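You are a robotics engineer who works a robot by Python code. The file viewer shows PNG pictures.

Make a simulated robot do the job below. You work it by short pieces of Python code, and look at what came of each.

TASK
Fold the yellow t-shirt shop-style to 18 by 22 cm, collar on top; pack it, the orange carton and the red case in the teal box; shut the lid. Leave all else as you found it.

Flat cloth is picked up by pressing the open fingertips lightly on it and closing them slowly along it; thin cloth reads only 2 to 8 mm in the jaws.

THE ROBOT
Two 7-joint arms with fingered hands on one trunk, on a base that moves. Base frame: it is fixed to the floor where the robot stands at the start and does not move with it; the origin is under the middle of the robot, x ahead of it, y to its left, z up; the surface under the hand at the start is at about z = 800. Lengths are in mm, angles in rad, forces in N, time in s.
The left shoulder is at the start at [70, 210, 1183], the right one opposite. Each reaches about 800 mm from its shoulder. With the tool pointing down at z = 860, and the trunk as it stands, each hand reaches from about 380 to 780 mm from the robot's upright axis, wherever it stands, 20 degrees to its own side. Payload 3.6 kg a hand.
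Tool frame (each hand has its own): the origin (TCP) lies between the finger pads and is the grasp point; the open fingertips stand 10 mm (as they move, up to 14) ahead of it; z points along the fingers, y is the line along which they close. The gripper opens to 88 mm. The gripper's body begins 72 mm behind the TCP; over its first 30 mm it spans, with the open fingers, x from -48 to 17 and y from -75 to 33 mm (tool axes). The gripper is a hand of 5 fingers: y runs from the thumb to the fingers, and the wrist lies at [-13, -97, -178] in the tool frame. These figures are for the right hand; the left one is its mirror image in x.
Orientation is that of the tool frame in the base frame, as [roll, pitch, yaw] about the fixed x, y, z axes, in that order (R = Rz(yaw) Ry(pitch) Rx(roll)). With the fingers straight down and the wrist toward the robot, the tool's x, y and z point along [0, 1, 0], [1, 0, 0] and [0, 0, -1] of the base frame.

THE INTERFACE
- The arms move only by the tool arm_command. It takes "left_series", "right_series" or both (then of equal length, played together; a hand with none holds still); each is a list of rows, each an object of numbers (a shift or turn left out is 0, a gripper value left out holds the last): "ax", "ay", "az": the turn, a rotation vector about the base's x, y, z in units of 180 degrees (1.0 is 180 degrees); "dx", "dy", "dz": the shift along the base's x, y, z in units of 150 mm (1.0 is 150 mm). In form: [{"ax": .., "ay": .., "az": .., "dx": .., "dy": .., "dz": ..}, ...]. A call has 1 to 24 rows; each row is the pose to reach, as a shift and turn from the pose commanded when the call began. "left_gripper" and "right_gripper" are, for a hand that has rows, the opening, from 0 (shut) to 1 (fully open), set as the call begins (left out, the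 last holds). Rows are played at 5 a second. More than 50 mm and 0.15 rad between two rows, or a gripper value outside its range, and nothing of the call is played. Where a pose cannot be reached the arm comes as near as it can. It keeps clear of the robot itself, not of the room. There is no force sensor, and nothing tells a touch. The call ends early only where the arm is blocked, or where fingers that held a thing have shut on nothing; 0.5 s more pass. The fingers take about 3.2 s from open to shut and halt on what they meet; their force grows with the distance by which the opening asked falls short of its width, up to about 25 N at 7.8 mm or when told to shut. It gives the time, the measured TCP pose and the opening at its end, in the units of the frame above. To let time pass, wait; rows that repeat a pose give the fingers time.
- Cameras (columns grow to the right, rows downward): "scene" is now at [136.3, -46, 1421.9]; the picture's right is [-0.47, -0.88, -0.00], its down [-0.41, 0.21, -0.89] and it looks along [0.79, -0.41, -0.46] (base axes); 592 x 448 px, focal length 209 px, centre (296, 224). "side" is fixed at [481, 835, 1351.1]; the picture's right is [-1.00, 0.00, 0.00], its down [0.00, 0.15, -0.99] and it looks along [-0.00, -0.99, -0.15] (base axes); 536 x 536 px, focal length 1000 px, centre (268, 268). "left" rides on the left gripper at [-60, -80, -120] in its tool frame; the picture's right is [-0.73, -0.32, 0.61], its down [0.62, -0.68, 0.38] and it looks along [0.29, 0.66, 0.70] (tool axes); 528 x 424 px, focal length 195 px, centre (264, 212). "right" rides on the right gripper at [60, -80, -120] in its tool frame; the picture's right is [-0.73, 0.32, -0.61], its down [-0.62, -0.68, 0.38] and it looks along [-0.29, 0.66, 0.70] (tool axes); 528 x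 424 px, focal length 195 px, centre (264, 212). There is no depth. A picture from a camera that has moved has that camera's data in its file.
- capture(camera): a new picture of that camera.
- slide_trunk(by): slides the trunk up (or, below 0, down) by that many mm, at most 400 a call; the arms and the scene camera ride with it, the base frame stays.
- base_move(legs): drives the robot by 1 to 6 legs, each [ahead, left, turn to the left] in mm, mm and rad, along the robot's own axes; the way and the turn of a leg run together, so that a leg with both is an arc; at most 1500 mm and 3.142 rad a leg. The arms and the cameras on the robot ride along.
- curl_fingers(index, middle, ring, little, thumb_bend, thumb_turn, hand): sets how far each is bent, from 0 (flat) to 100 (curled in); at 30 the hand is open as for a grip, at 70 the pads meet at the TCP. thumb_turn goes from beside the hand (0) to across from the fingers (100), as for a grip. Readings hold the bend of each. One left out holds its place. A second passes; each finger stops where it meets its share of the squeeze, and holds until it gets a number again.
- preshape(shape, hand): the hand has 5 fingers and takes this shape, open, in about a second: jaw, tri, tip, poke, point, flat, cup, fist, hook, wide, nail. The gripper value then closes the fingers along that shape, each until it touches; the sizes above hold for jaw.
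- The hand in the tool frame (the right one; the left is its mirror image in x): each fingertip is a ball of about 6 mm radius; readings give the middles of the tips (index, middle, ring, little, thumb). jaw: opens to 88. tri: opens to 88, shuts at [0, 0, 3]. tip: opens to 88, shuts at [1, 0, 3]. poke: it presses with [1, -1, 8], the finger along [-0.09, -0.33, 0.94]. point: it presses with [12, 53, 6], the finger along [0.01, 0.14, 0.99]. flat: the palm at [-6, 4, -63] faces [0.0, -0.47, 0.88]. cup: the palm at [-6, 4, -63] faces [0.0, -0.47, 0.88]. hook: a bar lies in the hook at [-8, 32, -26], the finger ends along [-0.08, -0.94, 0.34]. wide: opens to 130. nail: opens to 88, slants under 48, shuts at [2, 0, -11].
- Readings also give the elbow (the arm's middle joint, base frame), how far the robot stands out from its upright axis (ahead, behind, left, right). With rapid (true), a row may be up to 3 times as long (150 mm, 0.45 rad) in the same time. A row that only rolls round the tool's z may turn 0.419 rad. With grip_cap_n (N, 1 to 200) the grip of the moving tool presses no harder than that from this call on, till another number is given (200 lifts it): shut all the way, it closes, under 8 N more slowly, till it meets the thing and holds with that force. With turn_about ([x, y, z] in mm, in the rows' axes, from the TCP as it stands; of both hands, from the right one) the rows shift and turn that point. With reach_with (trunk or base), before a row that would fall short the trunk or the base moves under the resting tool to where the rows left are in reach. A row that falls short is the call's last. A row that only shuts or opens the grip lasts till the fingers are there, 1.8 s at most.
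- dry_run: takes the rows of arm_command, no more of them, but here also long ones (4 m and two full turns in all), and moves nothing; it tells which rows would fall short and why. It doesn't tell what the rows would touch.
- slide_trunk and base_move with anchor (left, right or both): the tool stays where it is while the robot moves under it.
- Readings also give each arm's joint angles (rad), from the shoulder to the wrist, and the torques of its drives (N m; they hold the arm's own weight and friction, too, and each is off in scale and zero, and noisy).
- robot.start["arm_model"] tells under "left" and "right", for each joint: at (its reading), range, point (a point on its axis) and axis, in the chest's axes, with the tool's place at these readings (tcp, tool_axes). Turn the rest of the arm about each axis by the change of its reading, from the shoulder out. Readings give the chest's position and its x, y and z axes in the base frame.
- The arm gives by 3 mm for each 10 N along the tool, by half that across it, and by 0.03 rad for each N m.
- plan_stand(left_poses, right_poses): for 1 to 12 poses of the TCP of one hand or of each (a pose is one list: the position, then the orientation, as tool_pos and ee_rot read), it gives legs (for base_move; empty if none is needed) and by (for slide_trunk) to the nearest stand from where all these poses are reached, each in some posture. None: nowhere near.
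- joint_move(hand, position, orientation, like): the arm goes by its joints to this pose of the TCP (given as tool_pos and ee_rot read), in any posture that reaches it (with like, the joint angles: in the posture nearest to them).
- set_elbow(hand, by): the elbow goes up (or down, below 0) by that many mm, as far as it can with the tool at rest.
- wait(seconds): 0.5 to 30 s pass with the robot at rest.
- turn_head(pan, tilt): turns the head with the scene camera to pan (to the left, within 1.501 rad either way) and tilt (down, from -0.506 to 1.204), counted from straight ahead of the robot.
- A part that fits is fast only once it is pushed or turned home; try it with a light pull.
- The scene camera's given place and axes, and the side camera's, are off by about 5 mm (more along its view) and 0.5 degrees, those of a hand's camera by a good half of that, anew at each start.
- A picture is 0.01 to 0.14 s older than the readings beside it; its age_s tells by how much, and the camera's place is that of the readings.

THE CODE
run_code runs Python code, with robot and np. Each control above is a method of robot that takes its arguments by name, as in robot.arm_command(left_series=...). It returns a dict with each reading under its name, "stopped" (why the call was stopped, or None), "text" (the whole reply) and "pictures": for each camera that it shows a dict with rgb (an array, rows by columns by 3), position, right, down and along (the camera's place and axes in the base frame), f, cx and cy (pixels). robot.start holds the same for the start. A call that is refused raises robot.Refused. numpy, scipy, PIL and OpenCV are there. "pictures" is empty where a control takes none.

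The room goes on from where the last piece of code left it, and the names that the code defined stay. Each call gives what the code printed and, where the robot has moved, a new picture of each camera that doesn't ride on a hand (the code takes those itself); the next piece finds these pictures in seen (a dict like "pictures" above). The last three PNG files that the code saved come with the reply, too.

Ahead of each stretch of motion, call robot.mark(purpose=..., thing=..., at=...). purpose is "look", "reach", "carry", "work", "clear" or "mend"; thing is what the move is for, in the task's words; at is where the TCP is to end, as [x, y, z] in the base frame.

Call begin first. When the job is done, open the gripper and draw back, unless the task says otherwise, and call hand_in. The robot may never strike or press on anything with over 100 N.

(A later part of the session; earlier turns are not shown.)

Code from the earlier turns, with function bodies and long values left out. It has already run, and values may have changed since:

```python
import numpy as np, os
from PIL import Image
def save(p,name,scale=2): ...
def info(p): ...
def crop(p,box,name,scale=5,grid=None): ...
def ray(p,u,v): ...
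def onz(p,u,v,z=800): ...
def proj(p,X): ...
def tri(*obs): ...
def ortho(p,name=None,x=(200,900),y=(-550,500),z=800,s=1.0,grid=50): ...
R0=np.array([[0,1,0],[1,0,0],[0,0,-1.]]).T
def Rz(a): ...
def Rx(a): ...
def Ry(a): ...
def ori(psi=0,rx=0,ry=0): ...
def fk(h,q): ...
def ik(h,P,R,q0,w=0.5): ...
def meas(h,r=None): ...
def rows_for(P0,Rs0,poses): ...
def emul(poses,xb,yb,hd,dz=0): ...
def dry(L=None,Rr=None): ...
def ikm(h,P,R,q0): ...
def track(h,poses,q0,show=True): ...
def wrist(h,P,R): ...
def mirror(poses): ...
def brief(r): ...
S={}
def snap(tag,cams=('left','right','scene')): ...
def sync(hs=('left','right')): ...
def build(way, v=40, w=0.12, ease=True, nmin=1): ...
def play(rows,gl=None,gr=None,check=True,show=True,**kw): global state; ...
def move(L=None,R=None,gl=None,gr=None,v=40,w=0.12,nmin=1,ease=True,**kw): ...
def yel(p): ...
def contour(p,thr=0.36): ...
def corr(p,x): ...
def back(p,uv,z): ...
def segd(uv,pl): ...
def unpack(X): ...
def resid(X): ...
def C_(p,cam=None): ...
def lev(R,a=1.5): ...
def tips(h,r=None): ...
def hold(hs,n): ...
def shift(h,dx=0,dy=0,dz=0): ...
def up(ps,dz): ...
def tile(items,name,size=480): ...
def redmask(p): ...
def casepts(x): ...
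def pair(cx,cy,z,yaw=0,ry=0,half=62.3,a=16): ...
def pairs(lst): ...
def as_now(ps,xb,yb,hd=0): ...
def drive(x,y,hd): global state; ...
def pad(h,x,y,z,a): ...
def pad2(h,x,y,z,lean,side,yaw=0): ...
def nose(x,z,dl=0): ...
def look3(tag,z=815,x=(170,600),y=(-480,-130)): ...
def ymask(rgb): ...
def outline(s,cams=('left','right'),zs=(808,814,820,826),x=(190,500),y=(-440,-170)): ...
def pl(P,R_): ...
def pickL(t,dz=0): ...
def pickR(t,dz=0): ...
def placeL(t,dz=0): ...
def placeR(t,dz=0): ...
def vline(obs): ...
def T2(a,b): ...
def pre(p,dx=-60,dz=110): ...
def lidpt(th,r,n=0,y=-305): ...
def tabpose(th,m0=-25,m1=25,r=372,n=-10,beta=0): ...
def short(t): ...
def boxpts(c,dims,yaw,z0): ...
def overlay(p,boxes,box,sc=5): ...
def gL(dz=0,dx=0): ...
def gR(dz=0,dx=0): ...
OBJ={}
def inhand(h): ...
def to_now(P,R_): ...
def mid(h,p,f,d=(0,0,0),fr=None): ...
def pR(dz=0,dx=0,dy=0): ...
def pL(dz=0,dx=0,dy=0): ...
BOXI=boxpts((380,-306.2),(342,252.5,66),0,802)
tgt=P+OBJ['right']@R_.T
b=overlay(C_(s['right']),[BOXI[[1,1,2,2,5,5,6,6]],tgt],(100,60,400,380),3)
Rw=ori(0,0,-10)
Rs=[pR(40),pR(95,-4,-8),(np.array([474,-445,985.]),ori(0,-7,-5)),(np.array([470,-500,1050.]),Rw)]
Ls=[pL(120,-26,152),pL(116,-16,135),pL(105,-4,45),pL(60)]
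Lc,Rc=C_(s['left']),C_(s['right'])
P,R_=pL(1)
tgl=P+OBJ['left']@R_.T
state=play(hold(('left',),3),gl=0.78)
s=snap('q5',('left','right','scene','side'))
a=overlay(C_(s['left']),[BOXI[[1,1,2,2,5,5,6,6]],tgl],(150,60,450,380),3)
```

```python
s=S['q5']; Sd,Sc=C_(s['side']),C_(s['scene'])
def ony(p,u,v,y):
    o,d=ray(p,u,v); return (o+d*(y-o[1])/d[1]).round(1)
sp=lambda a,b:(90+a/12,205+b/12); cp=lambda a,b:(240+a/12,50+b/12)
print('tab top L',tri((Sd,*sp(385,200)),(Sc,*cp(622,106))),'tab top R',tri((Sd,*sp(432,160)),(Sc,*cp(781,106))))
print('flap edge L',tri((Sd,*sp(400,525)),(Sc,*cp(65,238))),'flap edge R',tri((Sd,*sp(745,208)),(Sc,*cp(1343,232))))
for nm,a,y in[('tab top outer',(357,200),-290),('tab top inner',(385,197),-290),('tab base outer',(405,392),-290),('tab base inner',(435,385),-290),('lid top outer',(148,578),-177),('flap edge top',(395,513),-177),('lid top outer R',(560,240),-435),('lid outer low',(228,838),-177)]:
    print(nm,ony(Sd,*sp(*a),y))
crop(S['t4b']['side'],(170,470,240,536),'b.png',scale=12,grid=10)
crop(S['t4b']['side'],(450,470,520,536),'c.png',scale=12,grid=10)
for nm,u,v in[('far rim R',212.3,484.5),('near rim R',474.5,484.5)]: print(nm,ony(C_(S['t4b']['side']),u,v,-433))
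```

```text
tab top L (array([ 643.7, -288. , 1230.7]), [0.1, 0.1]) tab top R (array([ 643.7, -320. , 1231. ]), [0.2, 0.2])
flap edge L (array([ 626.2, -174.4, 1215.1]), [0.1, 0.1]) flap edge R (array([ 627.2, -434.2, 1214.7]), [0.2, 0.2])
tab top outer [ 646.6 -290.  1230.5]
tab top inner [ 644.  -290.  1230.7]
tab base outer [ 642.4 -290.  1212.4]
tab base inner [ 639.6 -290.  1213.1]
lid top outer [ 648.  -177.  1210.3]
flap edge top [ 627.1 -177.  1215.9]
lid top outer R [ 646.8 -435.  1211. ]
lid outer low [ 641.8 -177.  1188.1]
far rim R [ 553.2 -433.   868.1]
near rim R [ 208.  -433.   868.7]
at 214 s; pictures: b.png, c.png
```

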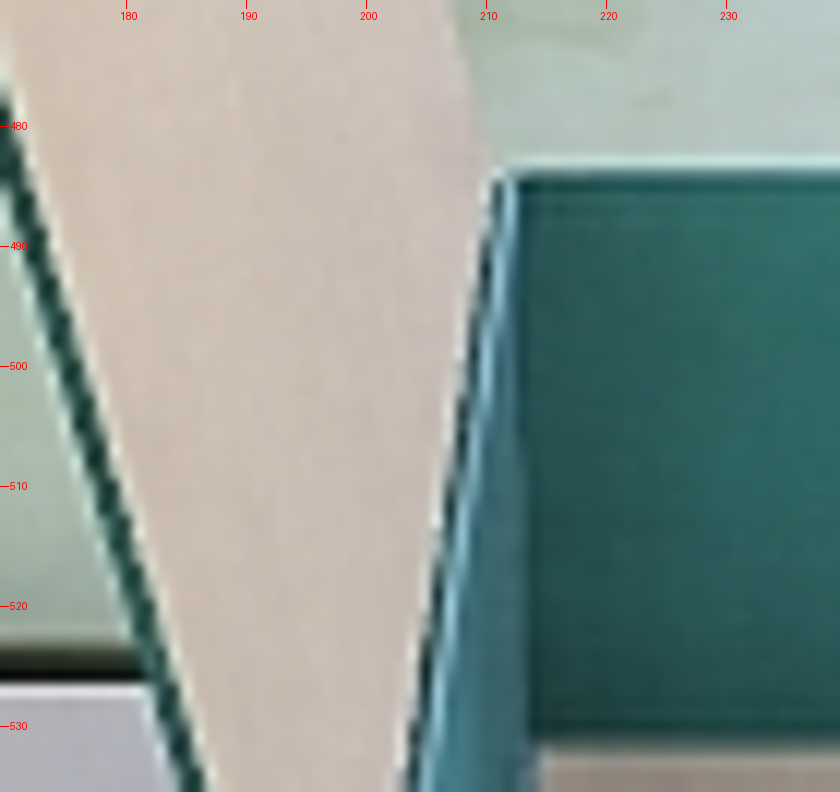

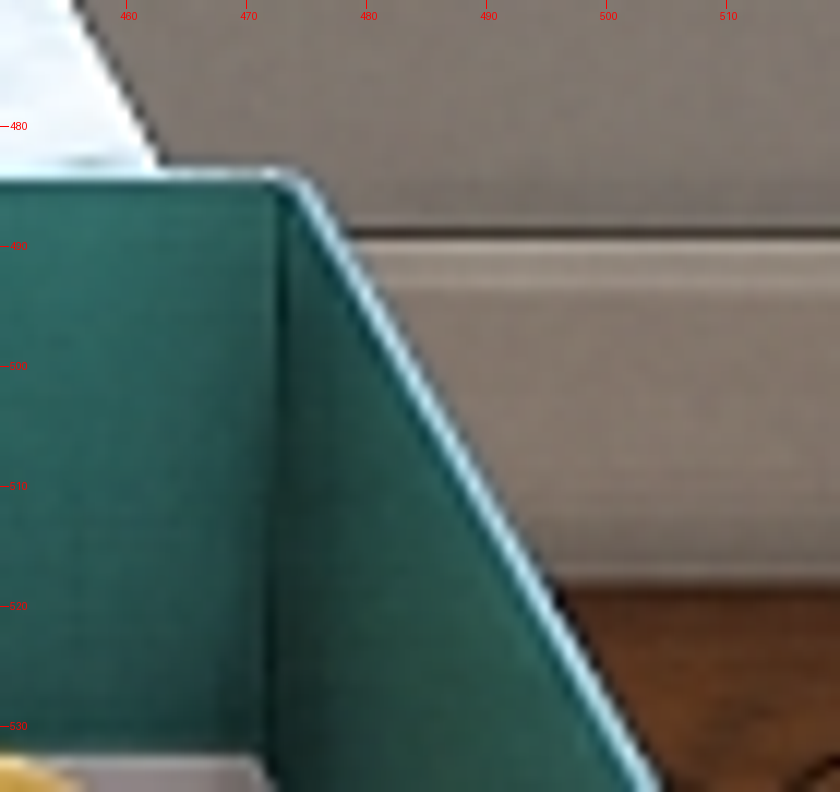

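```python
HX,HZ=554.5,869.; TH0=104.7
def tabp(th,m0,m1,dr=0,beta=0,b1=None,y=-302,rc=365.5,n=-3.7):
    f=th/TH0; mis=m1+(m0-m1)*f; b=beta if b1 is None else b1+(beta-b1)*f
    R_=Ry(th-90+mis)@Rx(b)@R0
    return (lidpt(th,rc+dr,n,y)-R_@np.array([0,0,3.]),R_)
park=(np.array([340,-10,1000.]),ori(0,0,-15))
x0,y0,h0=state['robot x, y, heading']
for dx in (0,40):
  for dz in (0,60,120):
    for m0,beta in[(-25,0),(-20,0),(-15,0),(-20,10),(-15,10),(-10,10)]:
        arc=[(np.array([540,-440,1200.]),ori(0,0,-12)),(np.array([610,-370,1265.]),ori(0,0,15+m0))]+[tabp(TH0,m0,20,28,beta)]+[tabp(th,m0,20,0,beta) for th in(TH0,90,75,65,55,45)]
        Rs=up(as_now(arc,x0+dx,y0,np.degrees(h0)),dz)
        Ls=[pL(60),(np.array([420,-120,980.]),ori(0,0,-10))]+[park]*(len(Rs)-2)
        print(dx,dz,m0,beta,short(dry(Ls,Rs))[:130])
```

```text
0 0 -25 0 right hand would fall short: row 9 (row 9: the arm would meet the robot's body; short by 44.0 mm and 0.07 rad)
0 0 -20 0 right hand would fall short: row 3, 9 (row 3: the arm is stretched; short by 16.0 mm and 0.0 rad)
0 0 -15 0 right hand would fall short: row 3, 4, 9 (row 3: the arm is stretched; short by 41.0 mm and 0.0 rad)
0 0 -20 10 right hand would fall short: row 9 (row 9: joint 4, 6 at its end (1 is at the shoulder); short by 50.0 mm and 0.087 rad)
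0 0 -15 10 right hand would fall short: row 3, 4, 9 (row 3: the arm is stretched; short by 32.0 mm and 0.07 rad)
0 0 -10 10 right hand would fall short: row 3, 4, 9 (row 3: the arm is stretched; short by 63.0 mm and 0.14 rad)
0 60 -25 0 right hand would fall short: row 8, 9 (row 8: the arm would meet the robot's body; short by 17.0 mm and 0.035 rad)
0 60 -20 0 right hand would fall short: row 8, 9 (row 8: the arm would meet the robot's body; short by 6.0 mm and 0.0 rad)
0 60 -15 0 right hand would fall short: row 3, 4, 9 (row 3: the arm is stretched; short by 19.0 mm and 0.0 rad)
0 60 -20 10 right hand would fall short: row 9 (row 9: joint 6, 7 at its end (1 is at the shoulder); short by 66.0 mm and 0.122 rad)
0 60 -15 10 right hand would fall short: row 3, 9 (row 3: the arm is stretched; short by 5.0 mm and 0.017 rad)
0 60 -10 10 right hand would fall short: row 3, 4, 9 (row 3: the arm is stretched; short by 35.0 mm and 0.07 rad)
0 120 -25 0 right hand would fall short: row 8, 9 (row 8: the arm would meet the robot's body; short by 41.0 mm and 0.07 rad)
0 120 -20 0 right hand would fall short: row 8, 9 (row 8: the arm would meet the robot's body; short by 28.0 mm and 0.052 rad)
0 120 -15 0 right hand would fall short: row 3, 8, 9 (row 3: the arm is stretched; short by 7.0 mm and 0.0 rad)
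0 120 -20 10 right hand would fall short: row 8, 9 (row 8: joint 6, 7 at its end (1 is at the shoulder); short by 29.0 mm and 0.052 rad)
0 120 -15 10 right hand would fall short: row 8, 9 (row 8: joint 6, 7 at its end (1 is at the shoulder); short by 17.0 mm and 0.035 rad)
0 120 -10 10 right hand would fall short: row 3, 8, 9 (row 3: the arm is stretched; short by 17.0 mm and 0.035 rad)
40 0 -25 0 right hand would fall short: row 9 (row 9: joint 4, 6 at its end (1 is at the shoulder); short by 54.0 mm and 0.087 rad)
40 0 -20 0 right hand would fall short: row 9 (row 9: joint 4, 6 at its end (1 is at the shoulder); short by 50.0 mm and 0.087 rad)
40 0 -15 0 right hand would fall short: row 9 (row 9: joint 4, 6 at its end (1 is at the shoulder); short by 43.0 mm and 0.07 rad)
40 0 -20 10 right hand would fall short: row 8, 9 (row 8: joint 4, 6 at its end (1 is at the shoulder); short by 27.0 mm and 0.052 rad)
40 0 -15 10 right hand would fall short: row 8, 9 (row 8: joint 4 at its end (1 is at the shoulder); short by 22.0 mm and 0.035 rad)
40 0 -10 10 right hand would fall short: row 8, 9 (row 8: joint 4, 6 at its end (1 is at the shoulder); short by 17.0 mm and 0.035 rad)
40 60 -25 0 right hand would fall short: row 8, 9 (row 8: the arm would meet the robot's body; short by 32.0 mm and 0.052 rad)
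40 60 -20 0 right hand would fall short: row 8, 9 (row 8: the arm would meet the robot's body; short by 22.0 mm and 0.035 rad)
40 60 -15 0 right hand would fall short: row 8, 9 (row 8: the arm would meet the robot's body; short by 9.0 mm and 0.017 rad)
40 60 -20 10 right hand would fall short: row 8, 9 (row 8: joint 4, 6, 7 at its end (1 is at the shoulder); short by 22.0 mm and 0.035 rad)
40 60 -15 10 right hand would fall short: row 8, 9 (row 8: joint 4, 6 at its end (1 is at the shoulder); short by 19.0 mm and 0.035 rad)
40 60 -10 10 right hand would fall short: row 8, 9 (row 8: joint 4, 6 at its end (1 is at the shoulder); short by 15.0 mm and 0.035 rad)
40 120 -25 0 right hand would fall short: row 8, 9 (row 8: the arm would meet the robot's body; short by 61.0 mm and 0.105 rad)
40 120 -20 0 right hand would fall short: row 8, 9 (row 8: the arm would meet the robot's body; short by 48.0 mm and 0.087 rad)
40 120 -15 0 right hand would fall short: row 8, 9 (row 8: the arm would meet the robot's body; short by 36.0 mm and 0.052 rad)
40 120 -20 10 right hand would fall short: row 8, 9 (row 8: joint 6, 7 at its end (1 is at the shoulder); short by 48.0 mm and 0.087 rad)
40 120 -15 10 right hand would fall short: row 8, 9 (row 8: joint 6, 7 at its end (1 is at the shoulder); short by 36.0 mm and 0.07 rad)
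40 120 -10 10 right hand would fall short: row 8, 9 (row 8: joint 6, 7 at its end (1 is at the shoulder); short by 25.0 mm and 0.052 rad)
at 214 s; pictures: scene, side
```

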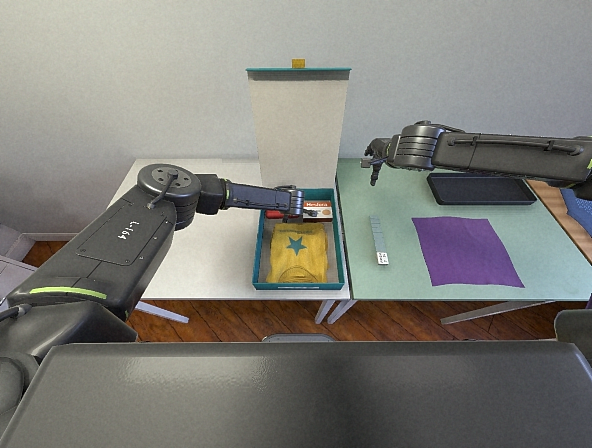

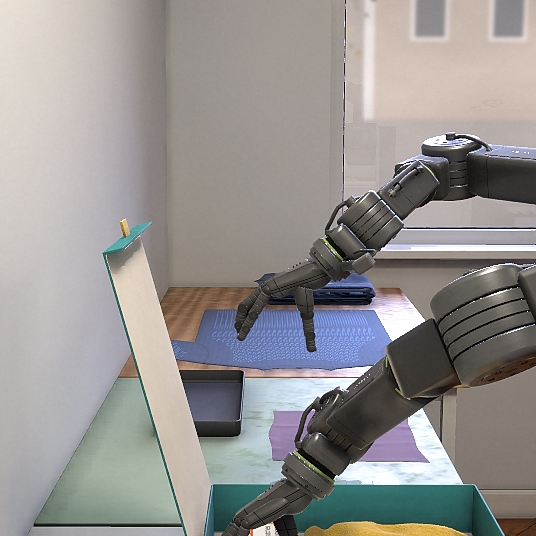

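```python
for xb,yb in[(-260,-311),(-300,-311),(-330,-311),(-290,-380),(-290,-240)]:
  for dz in (0,-80):
    for m1 in(15,25):
        arc=[tabp(th,-23,m1,0,5,0) for th in(66,60,50,40,30,20,10,0)]; arc.append((arc[-1][0]+[-50,0,10],arc[-1][1]))
        Rs=up(as_now(arc,xb,yb,np.degrees(h0)),dz)
        Ls=[pL(60),(np.array([420,-120,980.]),ori(0,0,-10))]+[park]*(len(Rs)-2)
        print(xb,yb,dz,m1,short(dry(Ls,Rs))[:150])
```

```text
-260 -311 0 15 right hand would fall short: row 4, 5, 6, 7, 8, 9 (row 4: joint 3, 6 at its end (1 is at the shoulder); short by 23.0 mm and 0.052 rad)
-260 -311 0 25 right hand would fall short: row 5, 6, 7, 8, 9 (row 5: joint 3, 6 at its end (1 is at the shoulder); short by 58.0 mm and 0.087 rad)
-260 -311 -80 15 right hand would fall short: row 5, 6, 7, 8, 9 (row 5: the arm would meet the robot's body; short by 51.0 mm and 0.087 rad)
-260 -311 -80 25 right hand would fall short: row 5, 6, 7, 8, 9 (row 5: the arm would meet the robot's body; short by 21.0 mm and 0.035 rad)
-300 -311 0 15 right hand would fall short: row 4, 5, 6, 7, 8, 9 (row 4: joint 3, 6 at its end (1 is at the shoulder); short by 12.0 mm and 0.017 rad)
-300 -311 0 25 right hand would fall short: row 5, 6, 7, 8, 9 (row 5: joint 3, 6 at its end (1 is at the shoulder); short by 47.0 mm and 0.07 rad)
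-300 -311 -80 15 right hand would fall short: row 5, 6, 7, 8, 9 (row 5: joint 3, 6 at its end (1 is at the shoulder); short by 39.0 mm and 0.07 rad)
-300 -311 -80 25 right hand would fall short: row 5, 6, 7, 8, 9 (row 5: joint 3, 6 at its end (1 is at the shoulder); short by 5.0 mm and 0.017 rad)
-330 -311 0 15 every row is in reach
-330 -311 0 25 every row is in reach
-330 -311 -80 15 right hand would fall short: row 5, 6, 7, 8, 9 (row 5: joint 3, 6 at its end (1 is at the shoulder); short by 32.0 mm and 0.052 rad)
-330 -311 -80 25 right hand would fall short: row 6, 7, 8, 9 (row 6: joint 3, 6 at its end (1 is at the shoulder); short by 63.0 mm and 0.105 rad)
-290 -380 0 15 right hand would fall short: row 4, 5, 6, 7, 8, 9 (row 4: the arm would meet the robot's body; short by 8.0 mm and 0.017 rad)
-290 -380 0 25 right hand would fall short: row 5, 6, 7, 8, 9 (row 5: the arm would meet the robot's body; short by 43.0 mm and 0.07 rad)
-290 -380 -80 15 right hand would fall short: row 5, 6, 7, 8, 9 (row 5: the arm would meet the robot's body; short by 48.0 mm and 0.087 rad)
-290 -380 -80 25 right hand would fall short: row 5, 6, 7, 8, 9 (row 5: the arm would meet the robot's body; short by 19.0 mm and 0.035 rad)
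-290 -240 0 15 every row is in reach
-290 -240 0 25 right hand would fall short: row 5, 6, 7, 8, 9 (row 5: joint 3, 6 at its end (1 is at the shoulder); short by 65.0 mm and 0.105 rad)
-290 -240 -80 15 right hand would fall short: row 5, 6, 7, 8, 9 (row 5: joint 3, 6 at its end (1 is at the shoulder); short by 60.0 mm and 0.105 rad)
-290 -240 -80 25 right hand would fall short: row 5, 6, 7, 8, 9 (row 5: joint 3, 6 at its end (1 is at the shoulder); short by 32.0 mm and 0.052 rad)
at 214 s; pictures: scene, side
```

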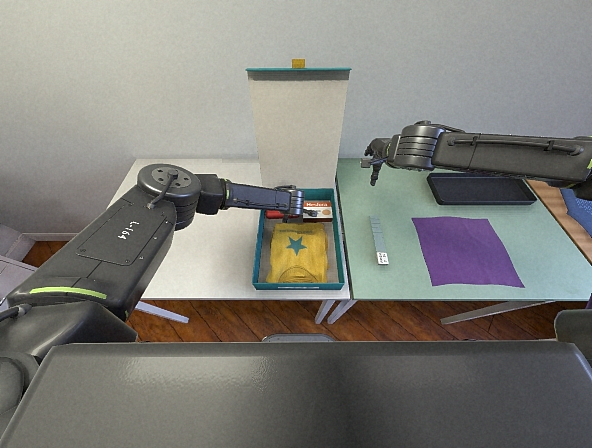

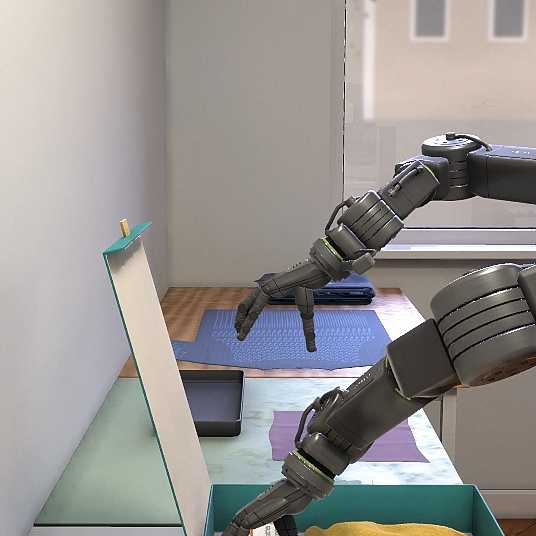

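```python
for m1 in(15,25):
 for xb,yb in[(-330,-311),(-350,-311),(-330,-250),(-350,-250),(-330,-190),(-300,-190)]:
  for ths in(68,60):
    f=lambda th:tabp(th,-23,m1,0,5,0)
    p1=[(np.array([540,-440,1200.]),ori(0,0,-12)),tabp(TH0,-23,m1,28,5,0)]+[f(th) for th in(TH0,90,78,ths)]
    arc=[f(th) for th in np.linspace(ths,0,13)]; arc.append((arc[-1][0]+[-50,0,10],arc[-1][1]))
    p2=as_now(arc,xb,yb,np.degrees(h0))
    Rs=p1+[((p1[-1][0]+p2[0][0])/2,p2[0][1])]+p2
    Ls=[pL(60),(np.array([420,-120,980.]),ori(0,0,-10))]+[park]*(len(Rs)-2)
    print(m1,xb,yb,ths,short(dry(Ls,Rs))[:170])
```

```text
15 -330 -311 68 right hand would fall short: row 14, 15, 16, 17, 18, 19, 20, 21 (row 14: joint 3, 6 at its end (1 is at the shoulder); short by 38.0 mm and 0.07 rad)
15 -330 -311 60 right hand would fall short: row 13, 14, 15, 16, 17, 18, 19, 20, 21 (row 13: joint 3, 6 at its end (1 is at the shoulder); short by 32.0 mm and 0.052 rad)
15 -350 -311 68 right hand would fall short: row 14, 15, 16, 17, 18, 19, 20, 21 (row 14: joint 3, 6 at its end (1 is at the shoulder); short by 26.0 mm and 0.052 rad)
15 -350 -311 60 right hand would fall short: row 13, 14, 15, 16, 17, 18, 19, 20, 21 (row 13: joint 3, 6 at its end (1 is at the shoulder); short by 21.0 mm and 0.035 rad)
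15 -330 -250 68 right hand would fall short: row 14, 15, 16, 17, 18, 19, 20, 21 (row 14: joint 3, 6 at its end (1 is at the shoulder); short by 36.0 mm and 0.105 rad)
15 -330 -250 60 right hand would fall short: row 13, 14, 15, 16, 17, 18, 19, 20, 21 (row 13: joint 3, 6 at its end (1 is at the shoulder); short by 32.0 mm and 0.07 rad)
15 -350 -250 68 right hand would fall short: row 14, 15, 16, 17, 18, 19, 20, 21 (row 14: joint 3, 6 at its end (1 is at the shoulder); short by 31.0 mm and 0.052 rad)
15 -350 -250 60 right hand would fall short: row 13, 14, 15, 16, 17, 18, 19, 20, 21 (row 13: joint 3, 6 at its end (1 is at the shoulder); short by 21.0 mm and 0.052 rad)
15 -330 -190 68 every row is in reach
15 -330 -190 60 every row is in reach
15 -300 -190 68 every row is in reach
15 -300 -190 60 every row is in reach
25 -330 -311 68 right hand would fall short: row 14, 15, 16, 17, 18, 19, 20, 21 (row 14: joint 3, 6 at its end (1 is at the shoulder); short by 8.0 mm and 0.017 rad)
25 -330 -311 60 right hand would fall short: row 14, 15, 16, 17, 18, 19, 20, 21 (row 14: joint 3, 6 at its end (1 is at the shoulder); short by 33.0 mm and 0.052 rad)
25 -350 -311 68 right hand would fall short: row 15, 16, 17, 18, 19, 20, 21 (row 15: joint 3, 6 at its end (1 is at the shoulder); short by 34.0 mm and 0.052 rad)
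25 -350 -311 60 right hand would fall short: row 14, 15, 16, 17, 18, 19, 20, 21 (row 14: joint 3, 6 at its end (1 is at the shoulder); short by 22.0 mm and 0.035 rad)
25 -330 -250 68 right hand would fall short: row 14, 15, 16, 17, 18, 19, 20, 21 (row 14: joint 3, 6 at its end (1 is at the shoulder); short by 16.0 mm and 0.035 rad)
25 -330 -250 60 right hand would fall short: row 13, 14, 15, 16, 17, 18, 19, 20, 21 (row 13: joint 3, 6 at its end (1 is at the shoulder); short by 10.0 mm and 0.017 rad)
25 -350 -250 68 right hand would fall short: row 15, 16, 17, 18, 19, 20, 21 (row 15: joint 3, 6 at its end (1 is at the shoulder); short by 37.0 mm and 0.07 rad)
25 -350 -250 60 right hand would fall short: row 14, 15, 16, 17, 18, 19, 20, 21 (row 14: joint 3, 6 at its end (1 is at the shoulder); short by 20.0 mm and 0.07 rad)
25 -330 -190 68 every row is in reach
25 -330 -190 60 every row is in reach
25 -300 -190 68 every row is in reach
25 -300 -190 60 every row is in reach
at 214 s; pictures: scene, side
```

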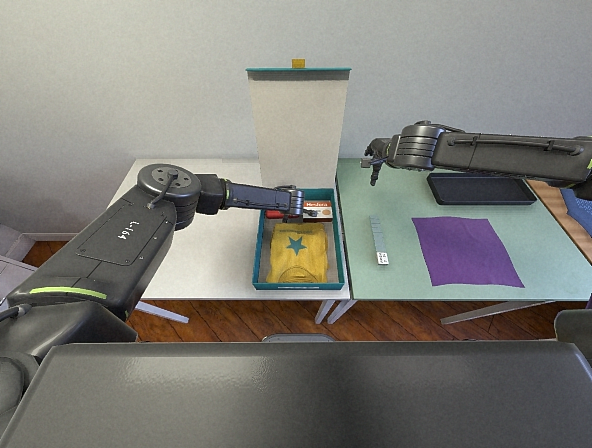

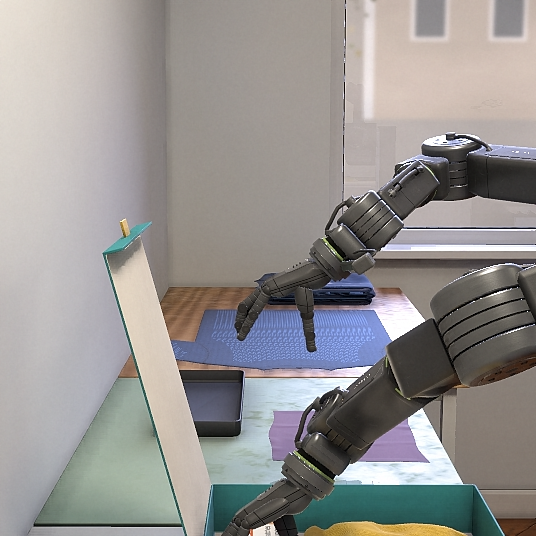

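```python
M0,M1=-23,20
ft=lambda th,dr=0:tabp(th,M0,M1,dr,4,0)
pp=ft(TH0,30)
Ls=[pL(35,0,-2),pL(95,-8,8),(np.array([430,-130,975.]),ori(0,7,-8)),park]
Rs=[(np.array([490,-485,1110.]),ori(0,0,-11)),(np.array([535,-450,1200.]),ori(0,0,-11)),(np.array([605,-380,1268.]),ori(0,2,-10)),pp]
print(short(dry(Ls,Rs)),pp[0])
robot.mark(purpose='reach',thing='lid of the teal box',at=[float(v) for v in ft(TH0)[0]])
move(L=Ls,R=Rs,gr=0.3,v=40)
s=snap('r0',('left','right','scene','side'))
crop(s['side'],(70,150,200,280),'b.png',scale=8,grid=10)
crop(s['scene'],(240,170,360,300),'c.png',scale=8,grid=10)
save(s['right'],'a.png'); print(tips('right'))
```

```text
every row is in reach [ 650.85036273 -302.20926942 1255.45464668]
t 217.4 stopped None base [-88.6, -311.0, 0.014] chest [-84.3, -310.3, 1256.3]
  left [340.7, -7.9, 1000.1] [2.878, 0.003, 1.571] open 72.2 q [1.621, 1.545, -2.086, 2.423, 0.255, -0.876, 1.415] tq [5.08, -0.78, 4.97, 2.55, -0.5, -0.02, 0.28]
  right [653.1, -299.3, 1255.3] [2.995, -0.067, 1.579] open 26.6 q [1.861, -0.143, -1.587, 0.361, 1.365, -1.105, 0.599] tq [15.45, 1.64, 2.08, -0.82, -0.23, 0.56, 0.05]
[[ 672.4 -293.6 1255.2]
 [ 672.4 -309.1 1254.1]
 [ 673.4 -322.7 1257.7]
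 [ 674.4 -335.7 1266.2]
 [ 633.2 -299.2 1250.2]]
at 217 s; pictures: scene, side, b.png, c.png, a.png
```

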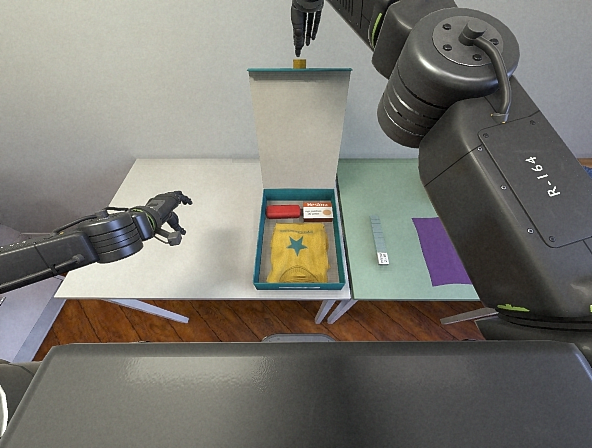

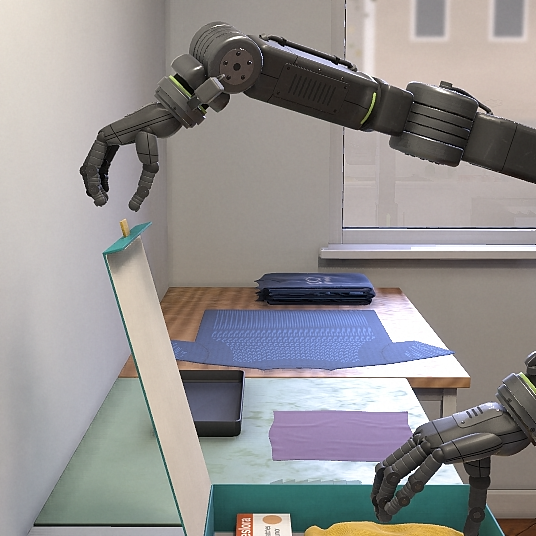

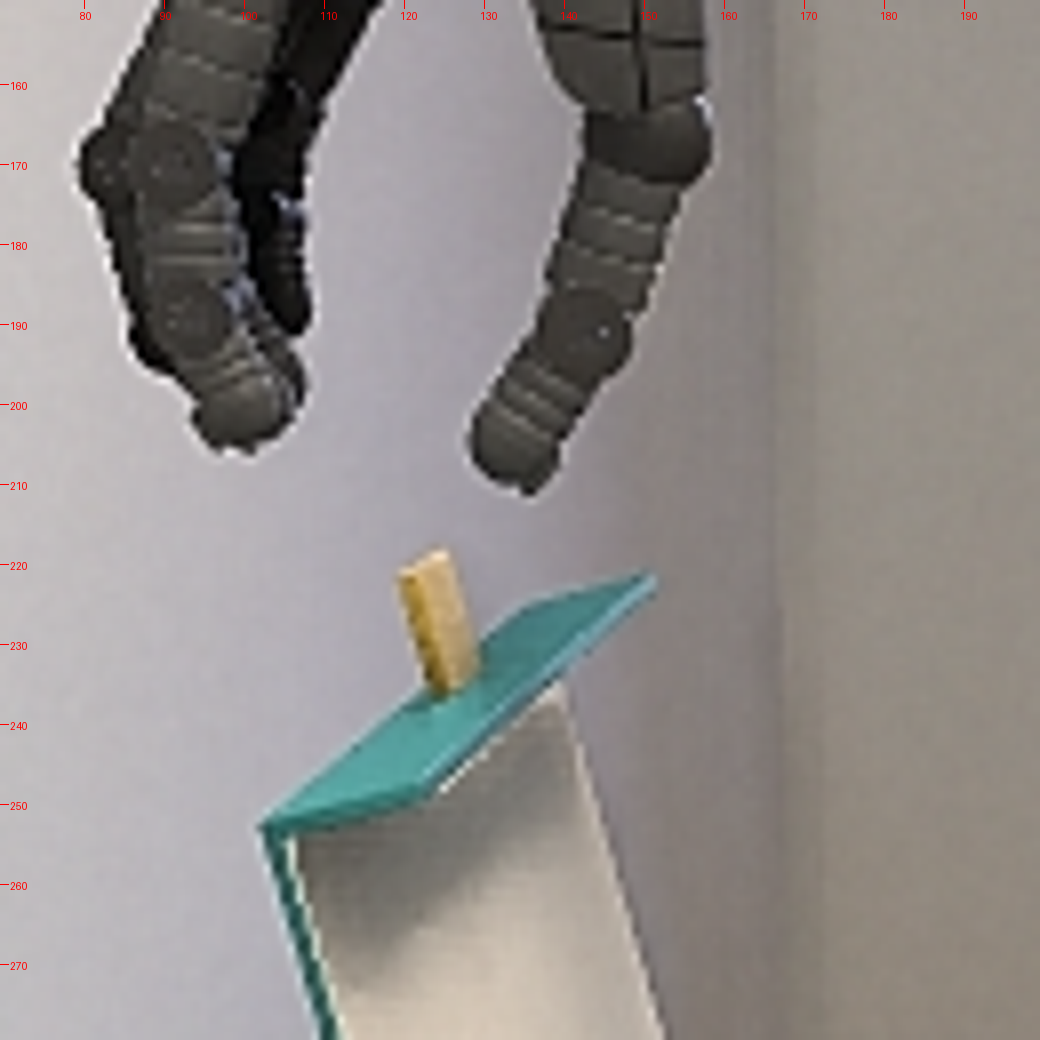

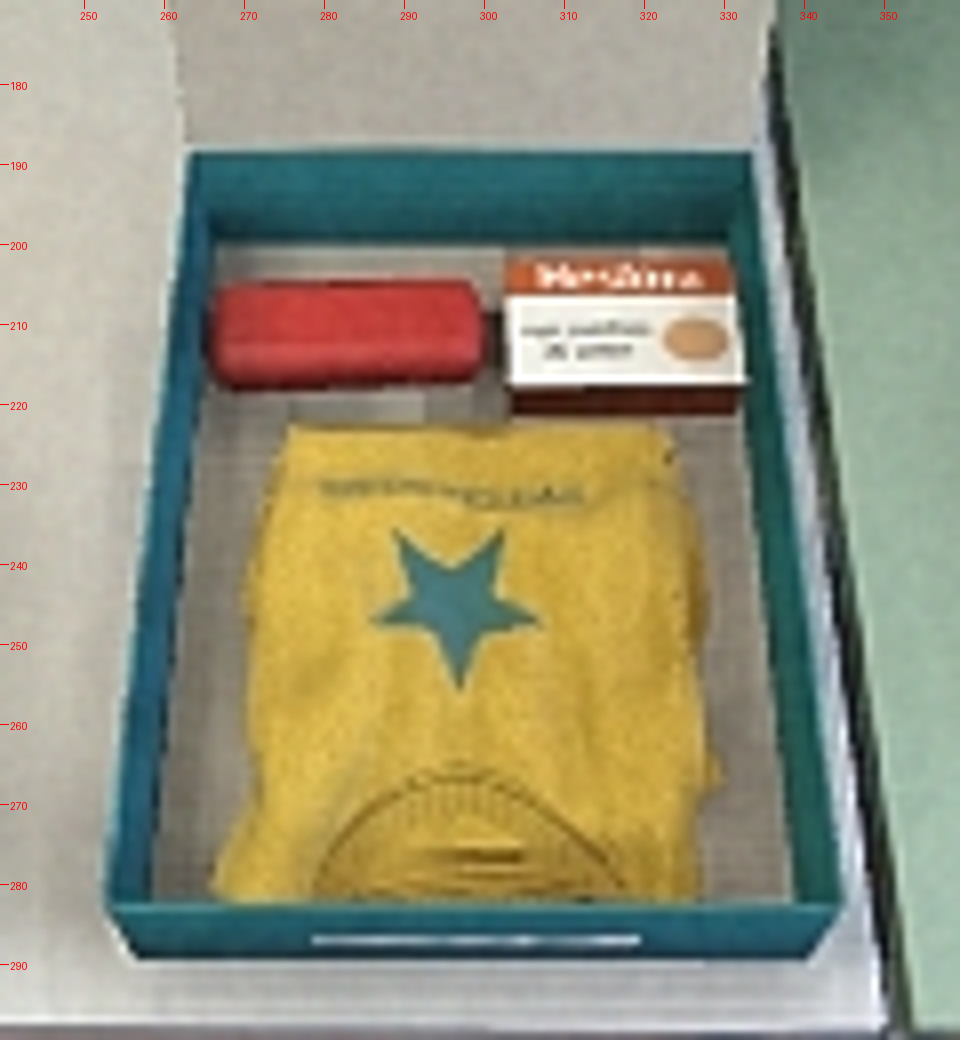

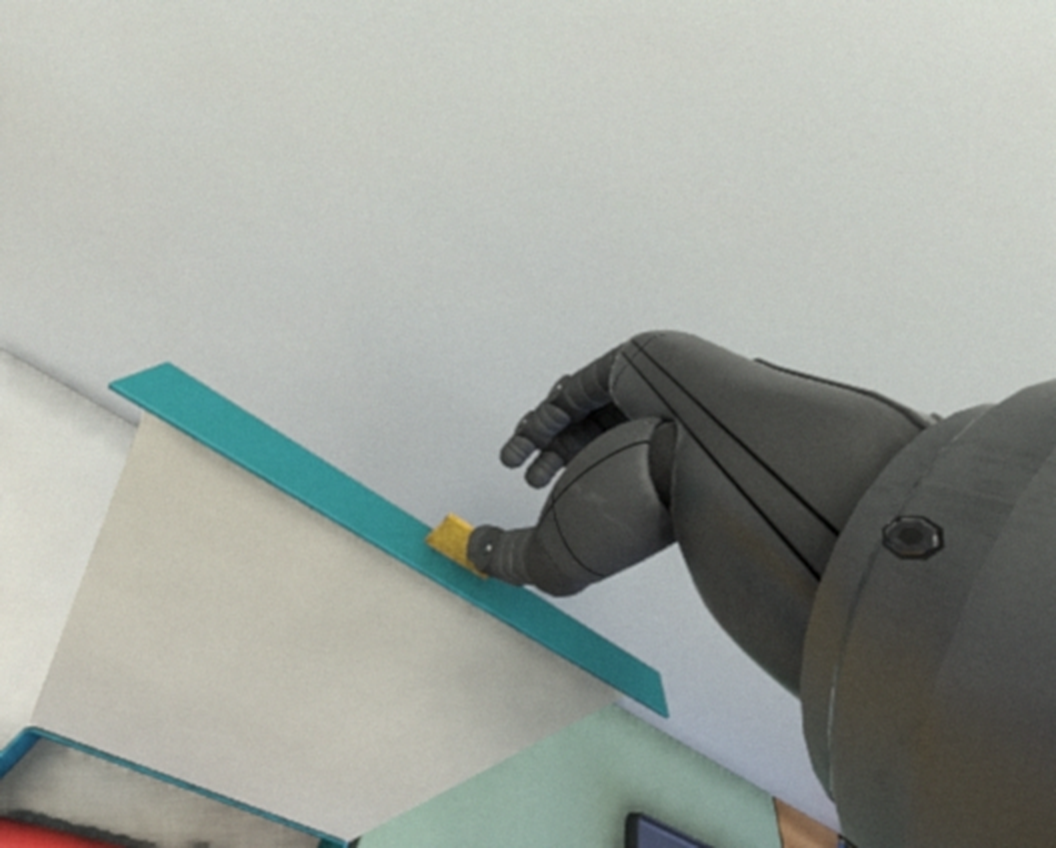

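```python
s=S['r0']; Sd,Sc,Rc=C_(s['side']),C_(s['scene']),C_(s['right'])
Tt=tips('right')
print('thumb seen',ony(Sd,70+513/8,150+446/8,Tt[4][1]),'told',Tt[4]); print('index seen',ony(Sd,70+238/8,150+408/8,Tt[0][1]),'told',Tt[0])
print('tab top L',tri((Rc,449/2,514/2),(Sd,sp(385,200)[0],sp(385,200)[1])), 'flap L',tri((Rc,110/2,386/2),(Sd,*sp(395,513))),'flap R',tri((Rc,667/2,715/2),(Sd,*sp(742,198))))
print(proj(Sc,Tt[4]))
crop(s['scene'],(270,30,330,80),'b.png',scale=14,grid=10)
ortho(Sc,'c.png',x=(170,600),y=(-480,-130),z=820,s=2,grid=20)
```

```text
thumb seen [ 631.4 -299.2 1247.5] told [ 633.2 -299.2 1250.2]
index seen [ 669.  -293.6 1253.3] told [ 672.4 -293.6 1255.2]
tab top L (array([ 644.5, -286.7, 1231.5]), [1.2, 1.2]) flap L (array([ 627.2, -175.3, 1216.3]), [0.4, 0.4]) flap R (array([ 628.3, -429.8, 1216.5]), [1.4, 1.4])
[297.73214355  51.18762272]
at 217 s; pictures: b.png, c.png
```

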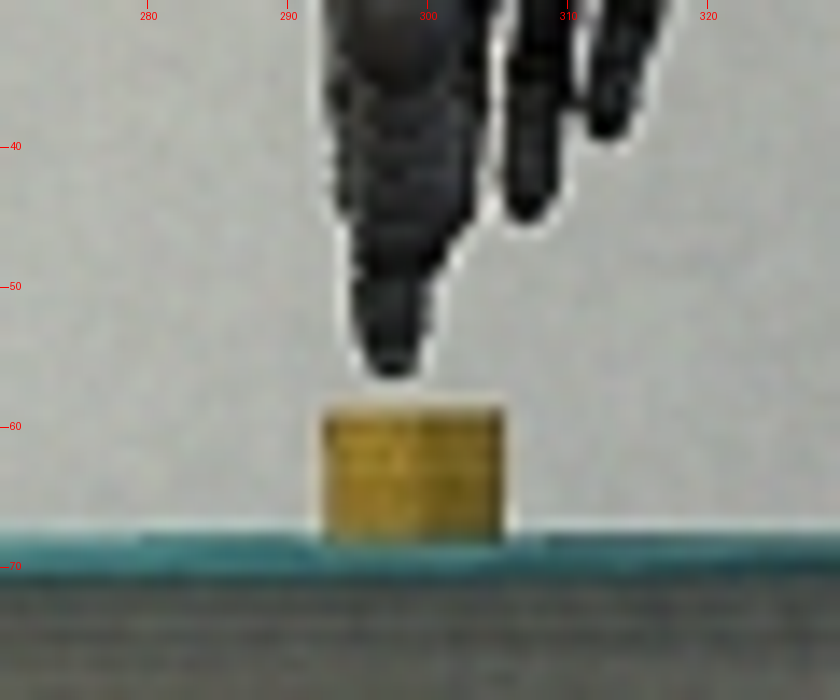

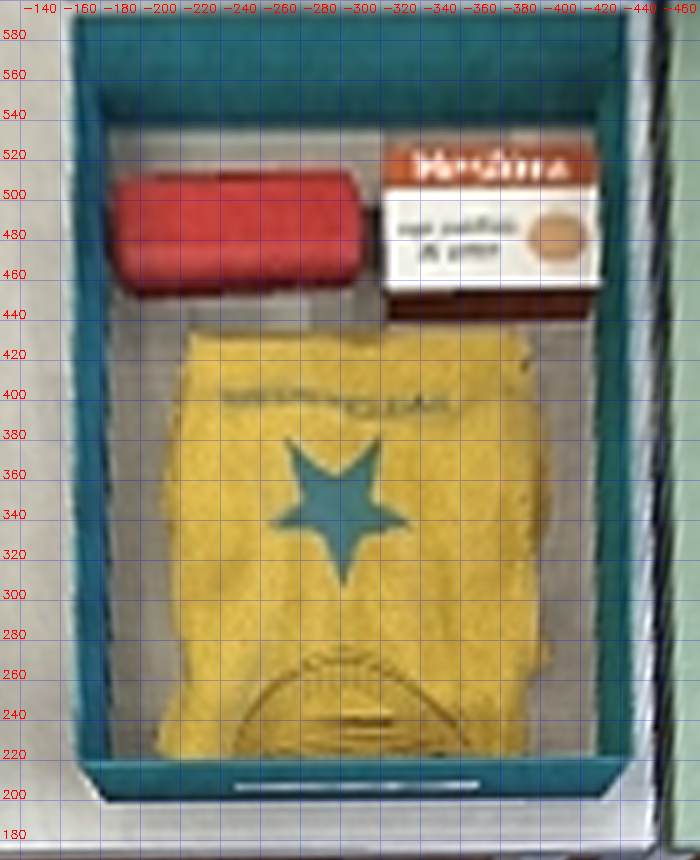

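```python
M0=-21
move(R=[ft(TH0,4.5)],gr=0.16,v=7)
s=snap('r1',('right','scene','side')); Sd=C_(s['side'])
crop(s['side'],(90,190,170,270),'b.png',scale=12,grid=10)
Tt=tips('right'); print(Tt)
def rn(X,th=TH0):
    a=np.radians(th); d=np.asarray(X)-[HX,0,HZ]; return np.round([-d[0]*np.cos(a)+d[2]*np.sin(a),d[0]*np.sin(a)+d[2]*np.cos(a)],1)
print([rn(t).tolist() for t in Tt])
```

```text
t 219.7 stopped None base [-88.6, -311.0, 0.014] chest [-84.4, -310.6, 1256.3]
  left [340.6, -9.2, 1000.3] [2.878, 0.003, 1.571] open 72.2 q [1.621, 1.541, -2.086, 2.424, 0.255, -0.88, 1.417] tq [5.62, 0.11, 4.79, 2.06, -0.46, 0.11, 0.22]
  right [645.1, -302.2, 1229.8] [3.03, -0.068, 1.577] open 15.5 q [1.833, -0.044, -1.602, 0.567, 1.33, -1.122, 0.716] tq [15.94, 1.44, 3.43, -0.61, -0.24, 0.43, 0.02]
[[ 657.8 -297.2 1228.8]
 [ 658.7 -311.  1227.6]
 [ 659.1 -325.6 1229.6]
 [ 659.6 -338.6 1239. ]
 [ 631.2 -302.3 1225.6]]
[[374.2, 8.6], [373.3, 9.8], [375.3, 9.7], [384.6, 7.8], [364.4, -16.3]]
at 220 s; pictures: scene, side, b.png
```

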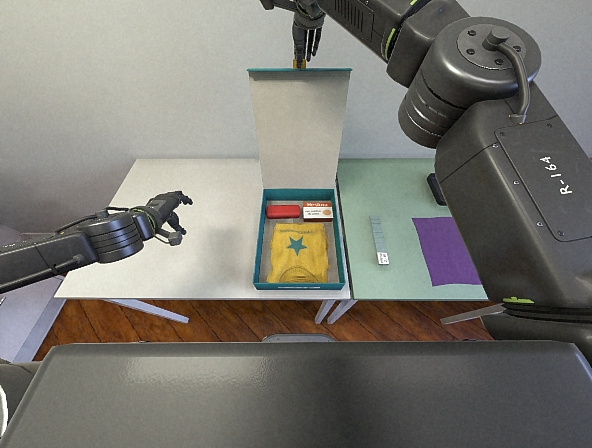

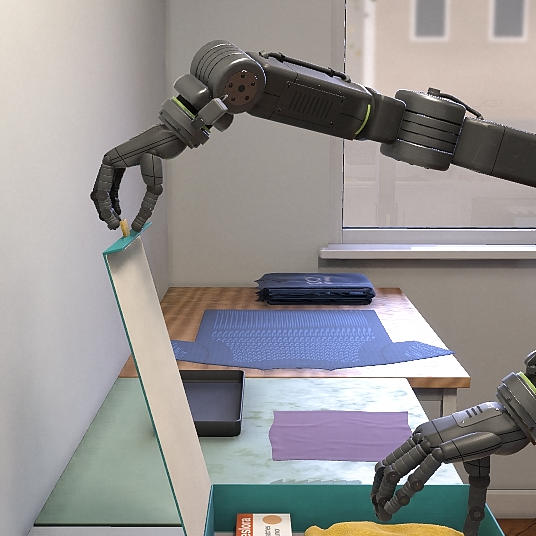

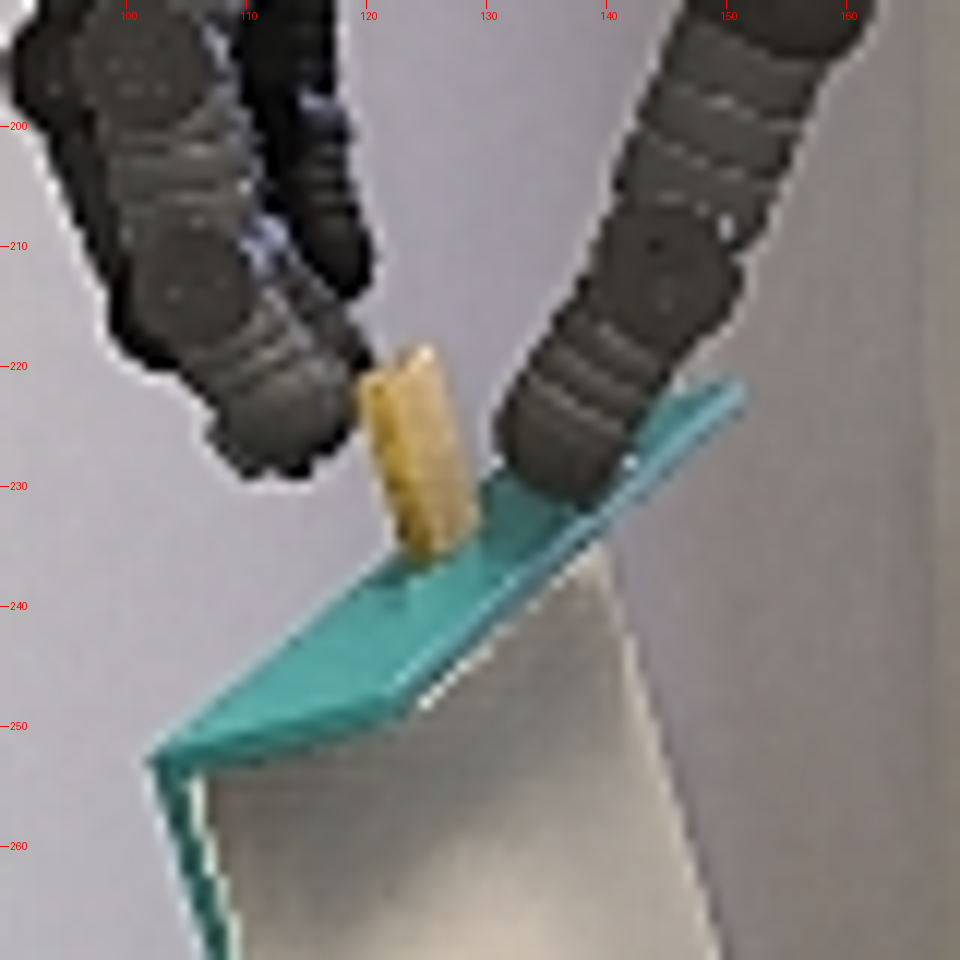

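```python
print(rn(ony(Sd,90+560/12,190+440/12,-302)),rn(ony(Sd,90+278/12,190+418/12,-297)))
robot.mark(purpose='work',thing='lid of the teal box',at=[float(v) for v in ft(0)[0]])
a=ft(TH0,3.2); b=ft(TH0,1.5)
state=play({'right':[a,b,b,b]},gr=0.0,grip_cap_n=8)
s=snap('r2',('right','scene','side')); Sd=C_(s['side'])
crop(s['side'],(90,190,170,270),'b.png',scale=12,grid=10)
Tt=tips('right'); print(Tt,[rn(t).tolist() for t in Tt]); crop(s['right'],(190,170,330,310),'a.png',scale=6)
```

```text
[361.9 -17.6] [370.9   6.7]
t 221.8 stopped None base [-88.6, -311.0, 0.014] chest [-84.0, -310.3, 1256.3]
  left [340.8, -8.8, 1000.1] [2.878, 0.005, 1.571] open 72.2 q [1.621, 1.543, -2.086, 2.424, 0.255, -0.88, 1.417] tq [5.73, -0.04, 4.83, 2.45, -0.44, 0.03, 0.24]
  right [644.9, -301.2, 1227.0] [3.031, -0.068, 1.578] open 1.1 q [1.827, -0.04, -1.602, 0.578, 1.326, -1.122, 0.723] tq [17.28, 0.8, 3.91, -1.26, -0.42, 0.93, 0.06]
[[ 650.7 -294.6 1225.6]
 [ 651.2 -311.5 1222.8]
 [ 644.7 -324.2 1224.9]
 [ 645.7 -336.8 1234.1]
 [ 639.7 -301.1 1224.6]] [[369.3, 2.6], [366.8, 3.8], [367.1, -3.1], [376.3, -4.4], [365.6, -7.8]]
at 222 s; pictures: scene, side, b.png, a.png
```

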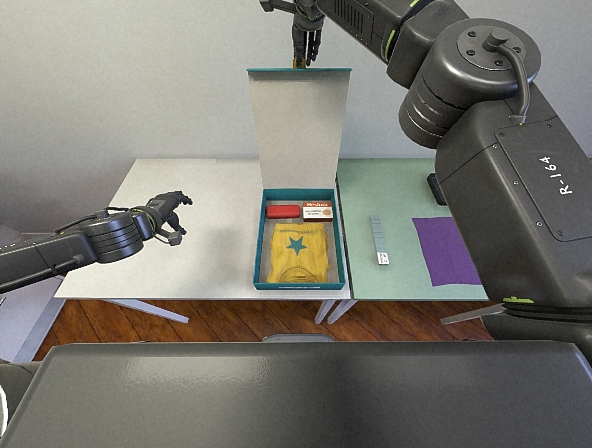

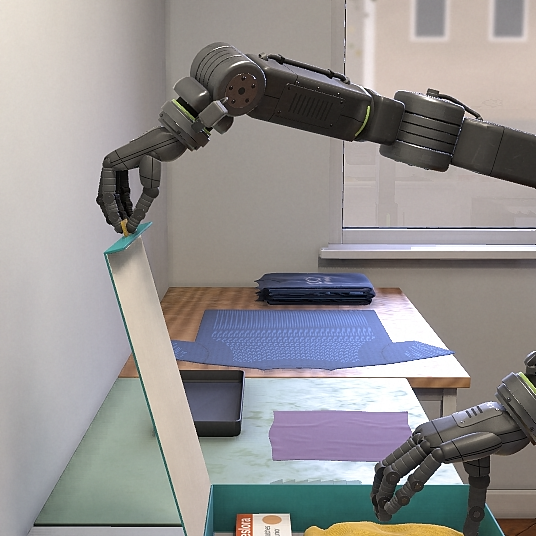

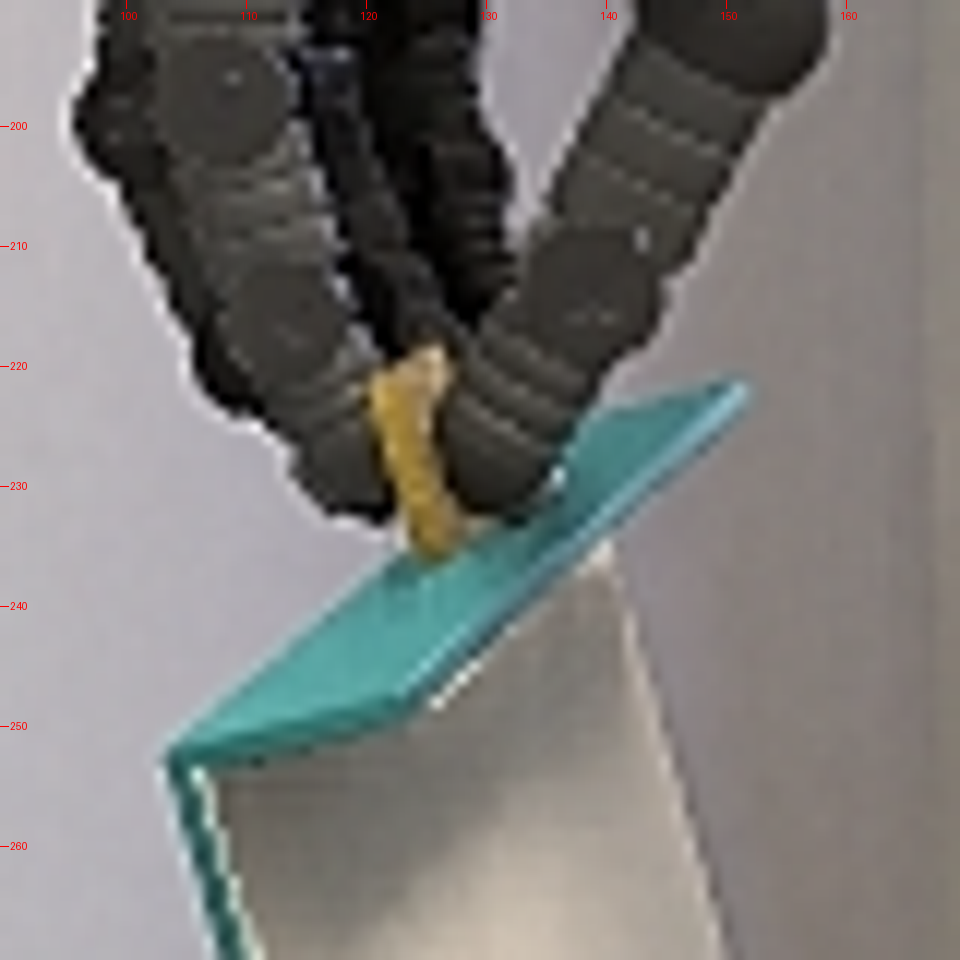

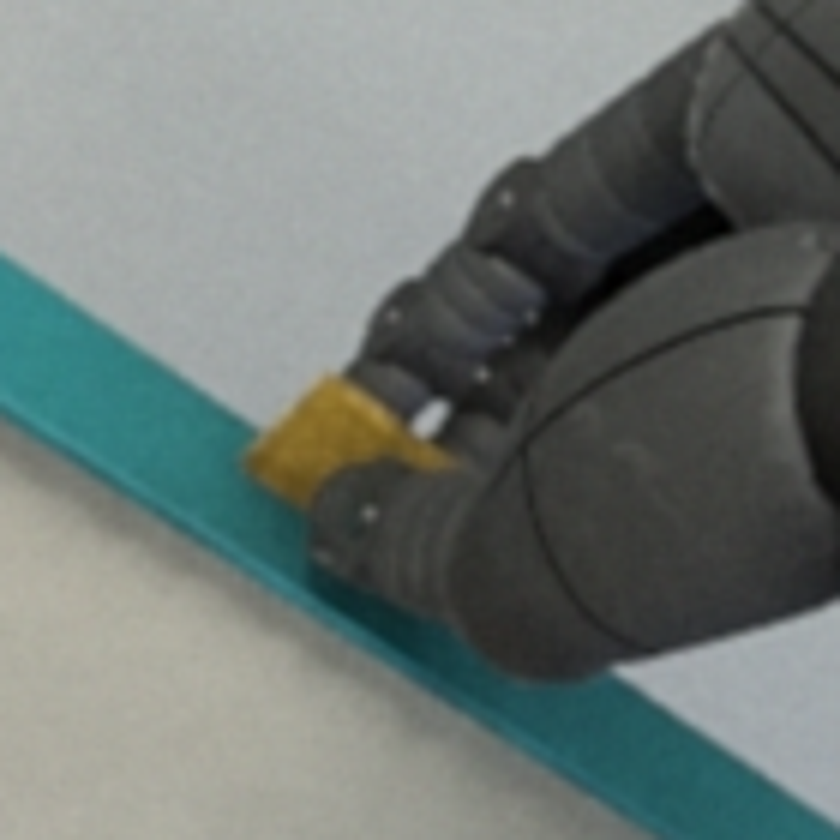

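```python
def arc(t0,t1,step=4.0,dr=lambda th:1.5):
    n=max(3,int(np.ceil(abs(t1-t0)/step))+1); st=np.ones(n); st[0]=st[-1]=0.5
    return [ft(t,dr(t)) for t in t0+(t1-t0)*np.cumsum(st)/st.sum()]
def lidlook(tag,th):
    s=snap(tag,('right','scene','side')); uv=proj(C_(s['side']),lidpt(th,365,-3.7)).astype(int)
    crop(s['side'],(uv[0]-40,uv[1]-40,uv[0]+40,uv[1]+40),'b.png',scale=10,grid=10)
    crop(s['right'],(190,170,330,310),'a.png',scale=6)
    print([rn(t,th).tolist() for t in tips('right')]); return s
state=play({'right':arc(TH0,84,3.5)})
s=lidlook('r3',84)
```

```text
t 223.8 stopped None base [-88.6, -311.0, 0.014] chest [-84.0, -310.7, 1256.0]
  left [341.1, -8.9, 1000.0] [2.88, 0.005, 1.571] open 72.2 q [1.623, 1.543, -2.086, 2.423, 0.257, -0.878, 1.415] tq [5.81, -0.25, 4.83, 2.51, -0.5, 0.04, 0.23]
  right [511.9, -301.7, 1236.1] [2.809, -0.054, 1.591] open 1.1 q [2.08, 0.351, -1.826, 1.705, 1.051, -1.215, 1.539] tq [14.83, 0.91, 7.75, -2.62, -0.89, 0.16, 0.06]
[[368.7, 2.0], [366.2, 2.8], [367.7, -3.9], [377.1, -4.0], [366.1, -10.9]]
at 224 s; pictures: scene, side, b.png, a.png
```

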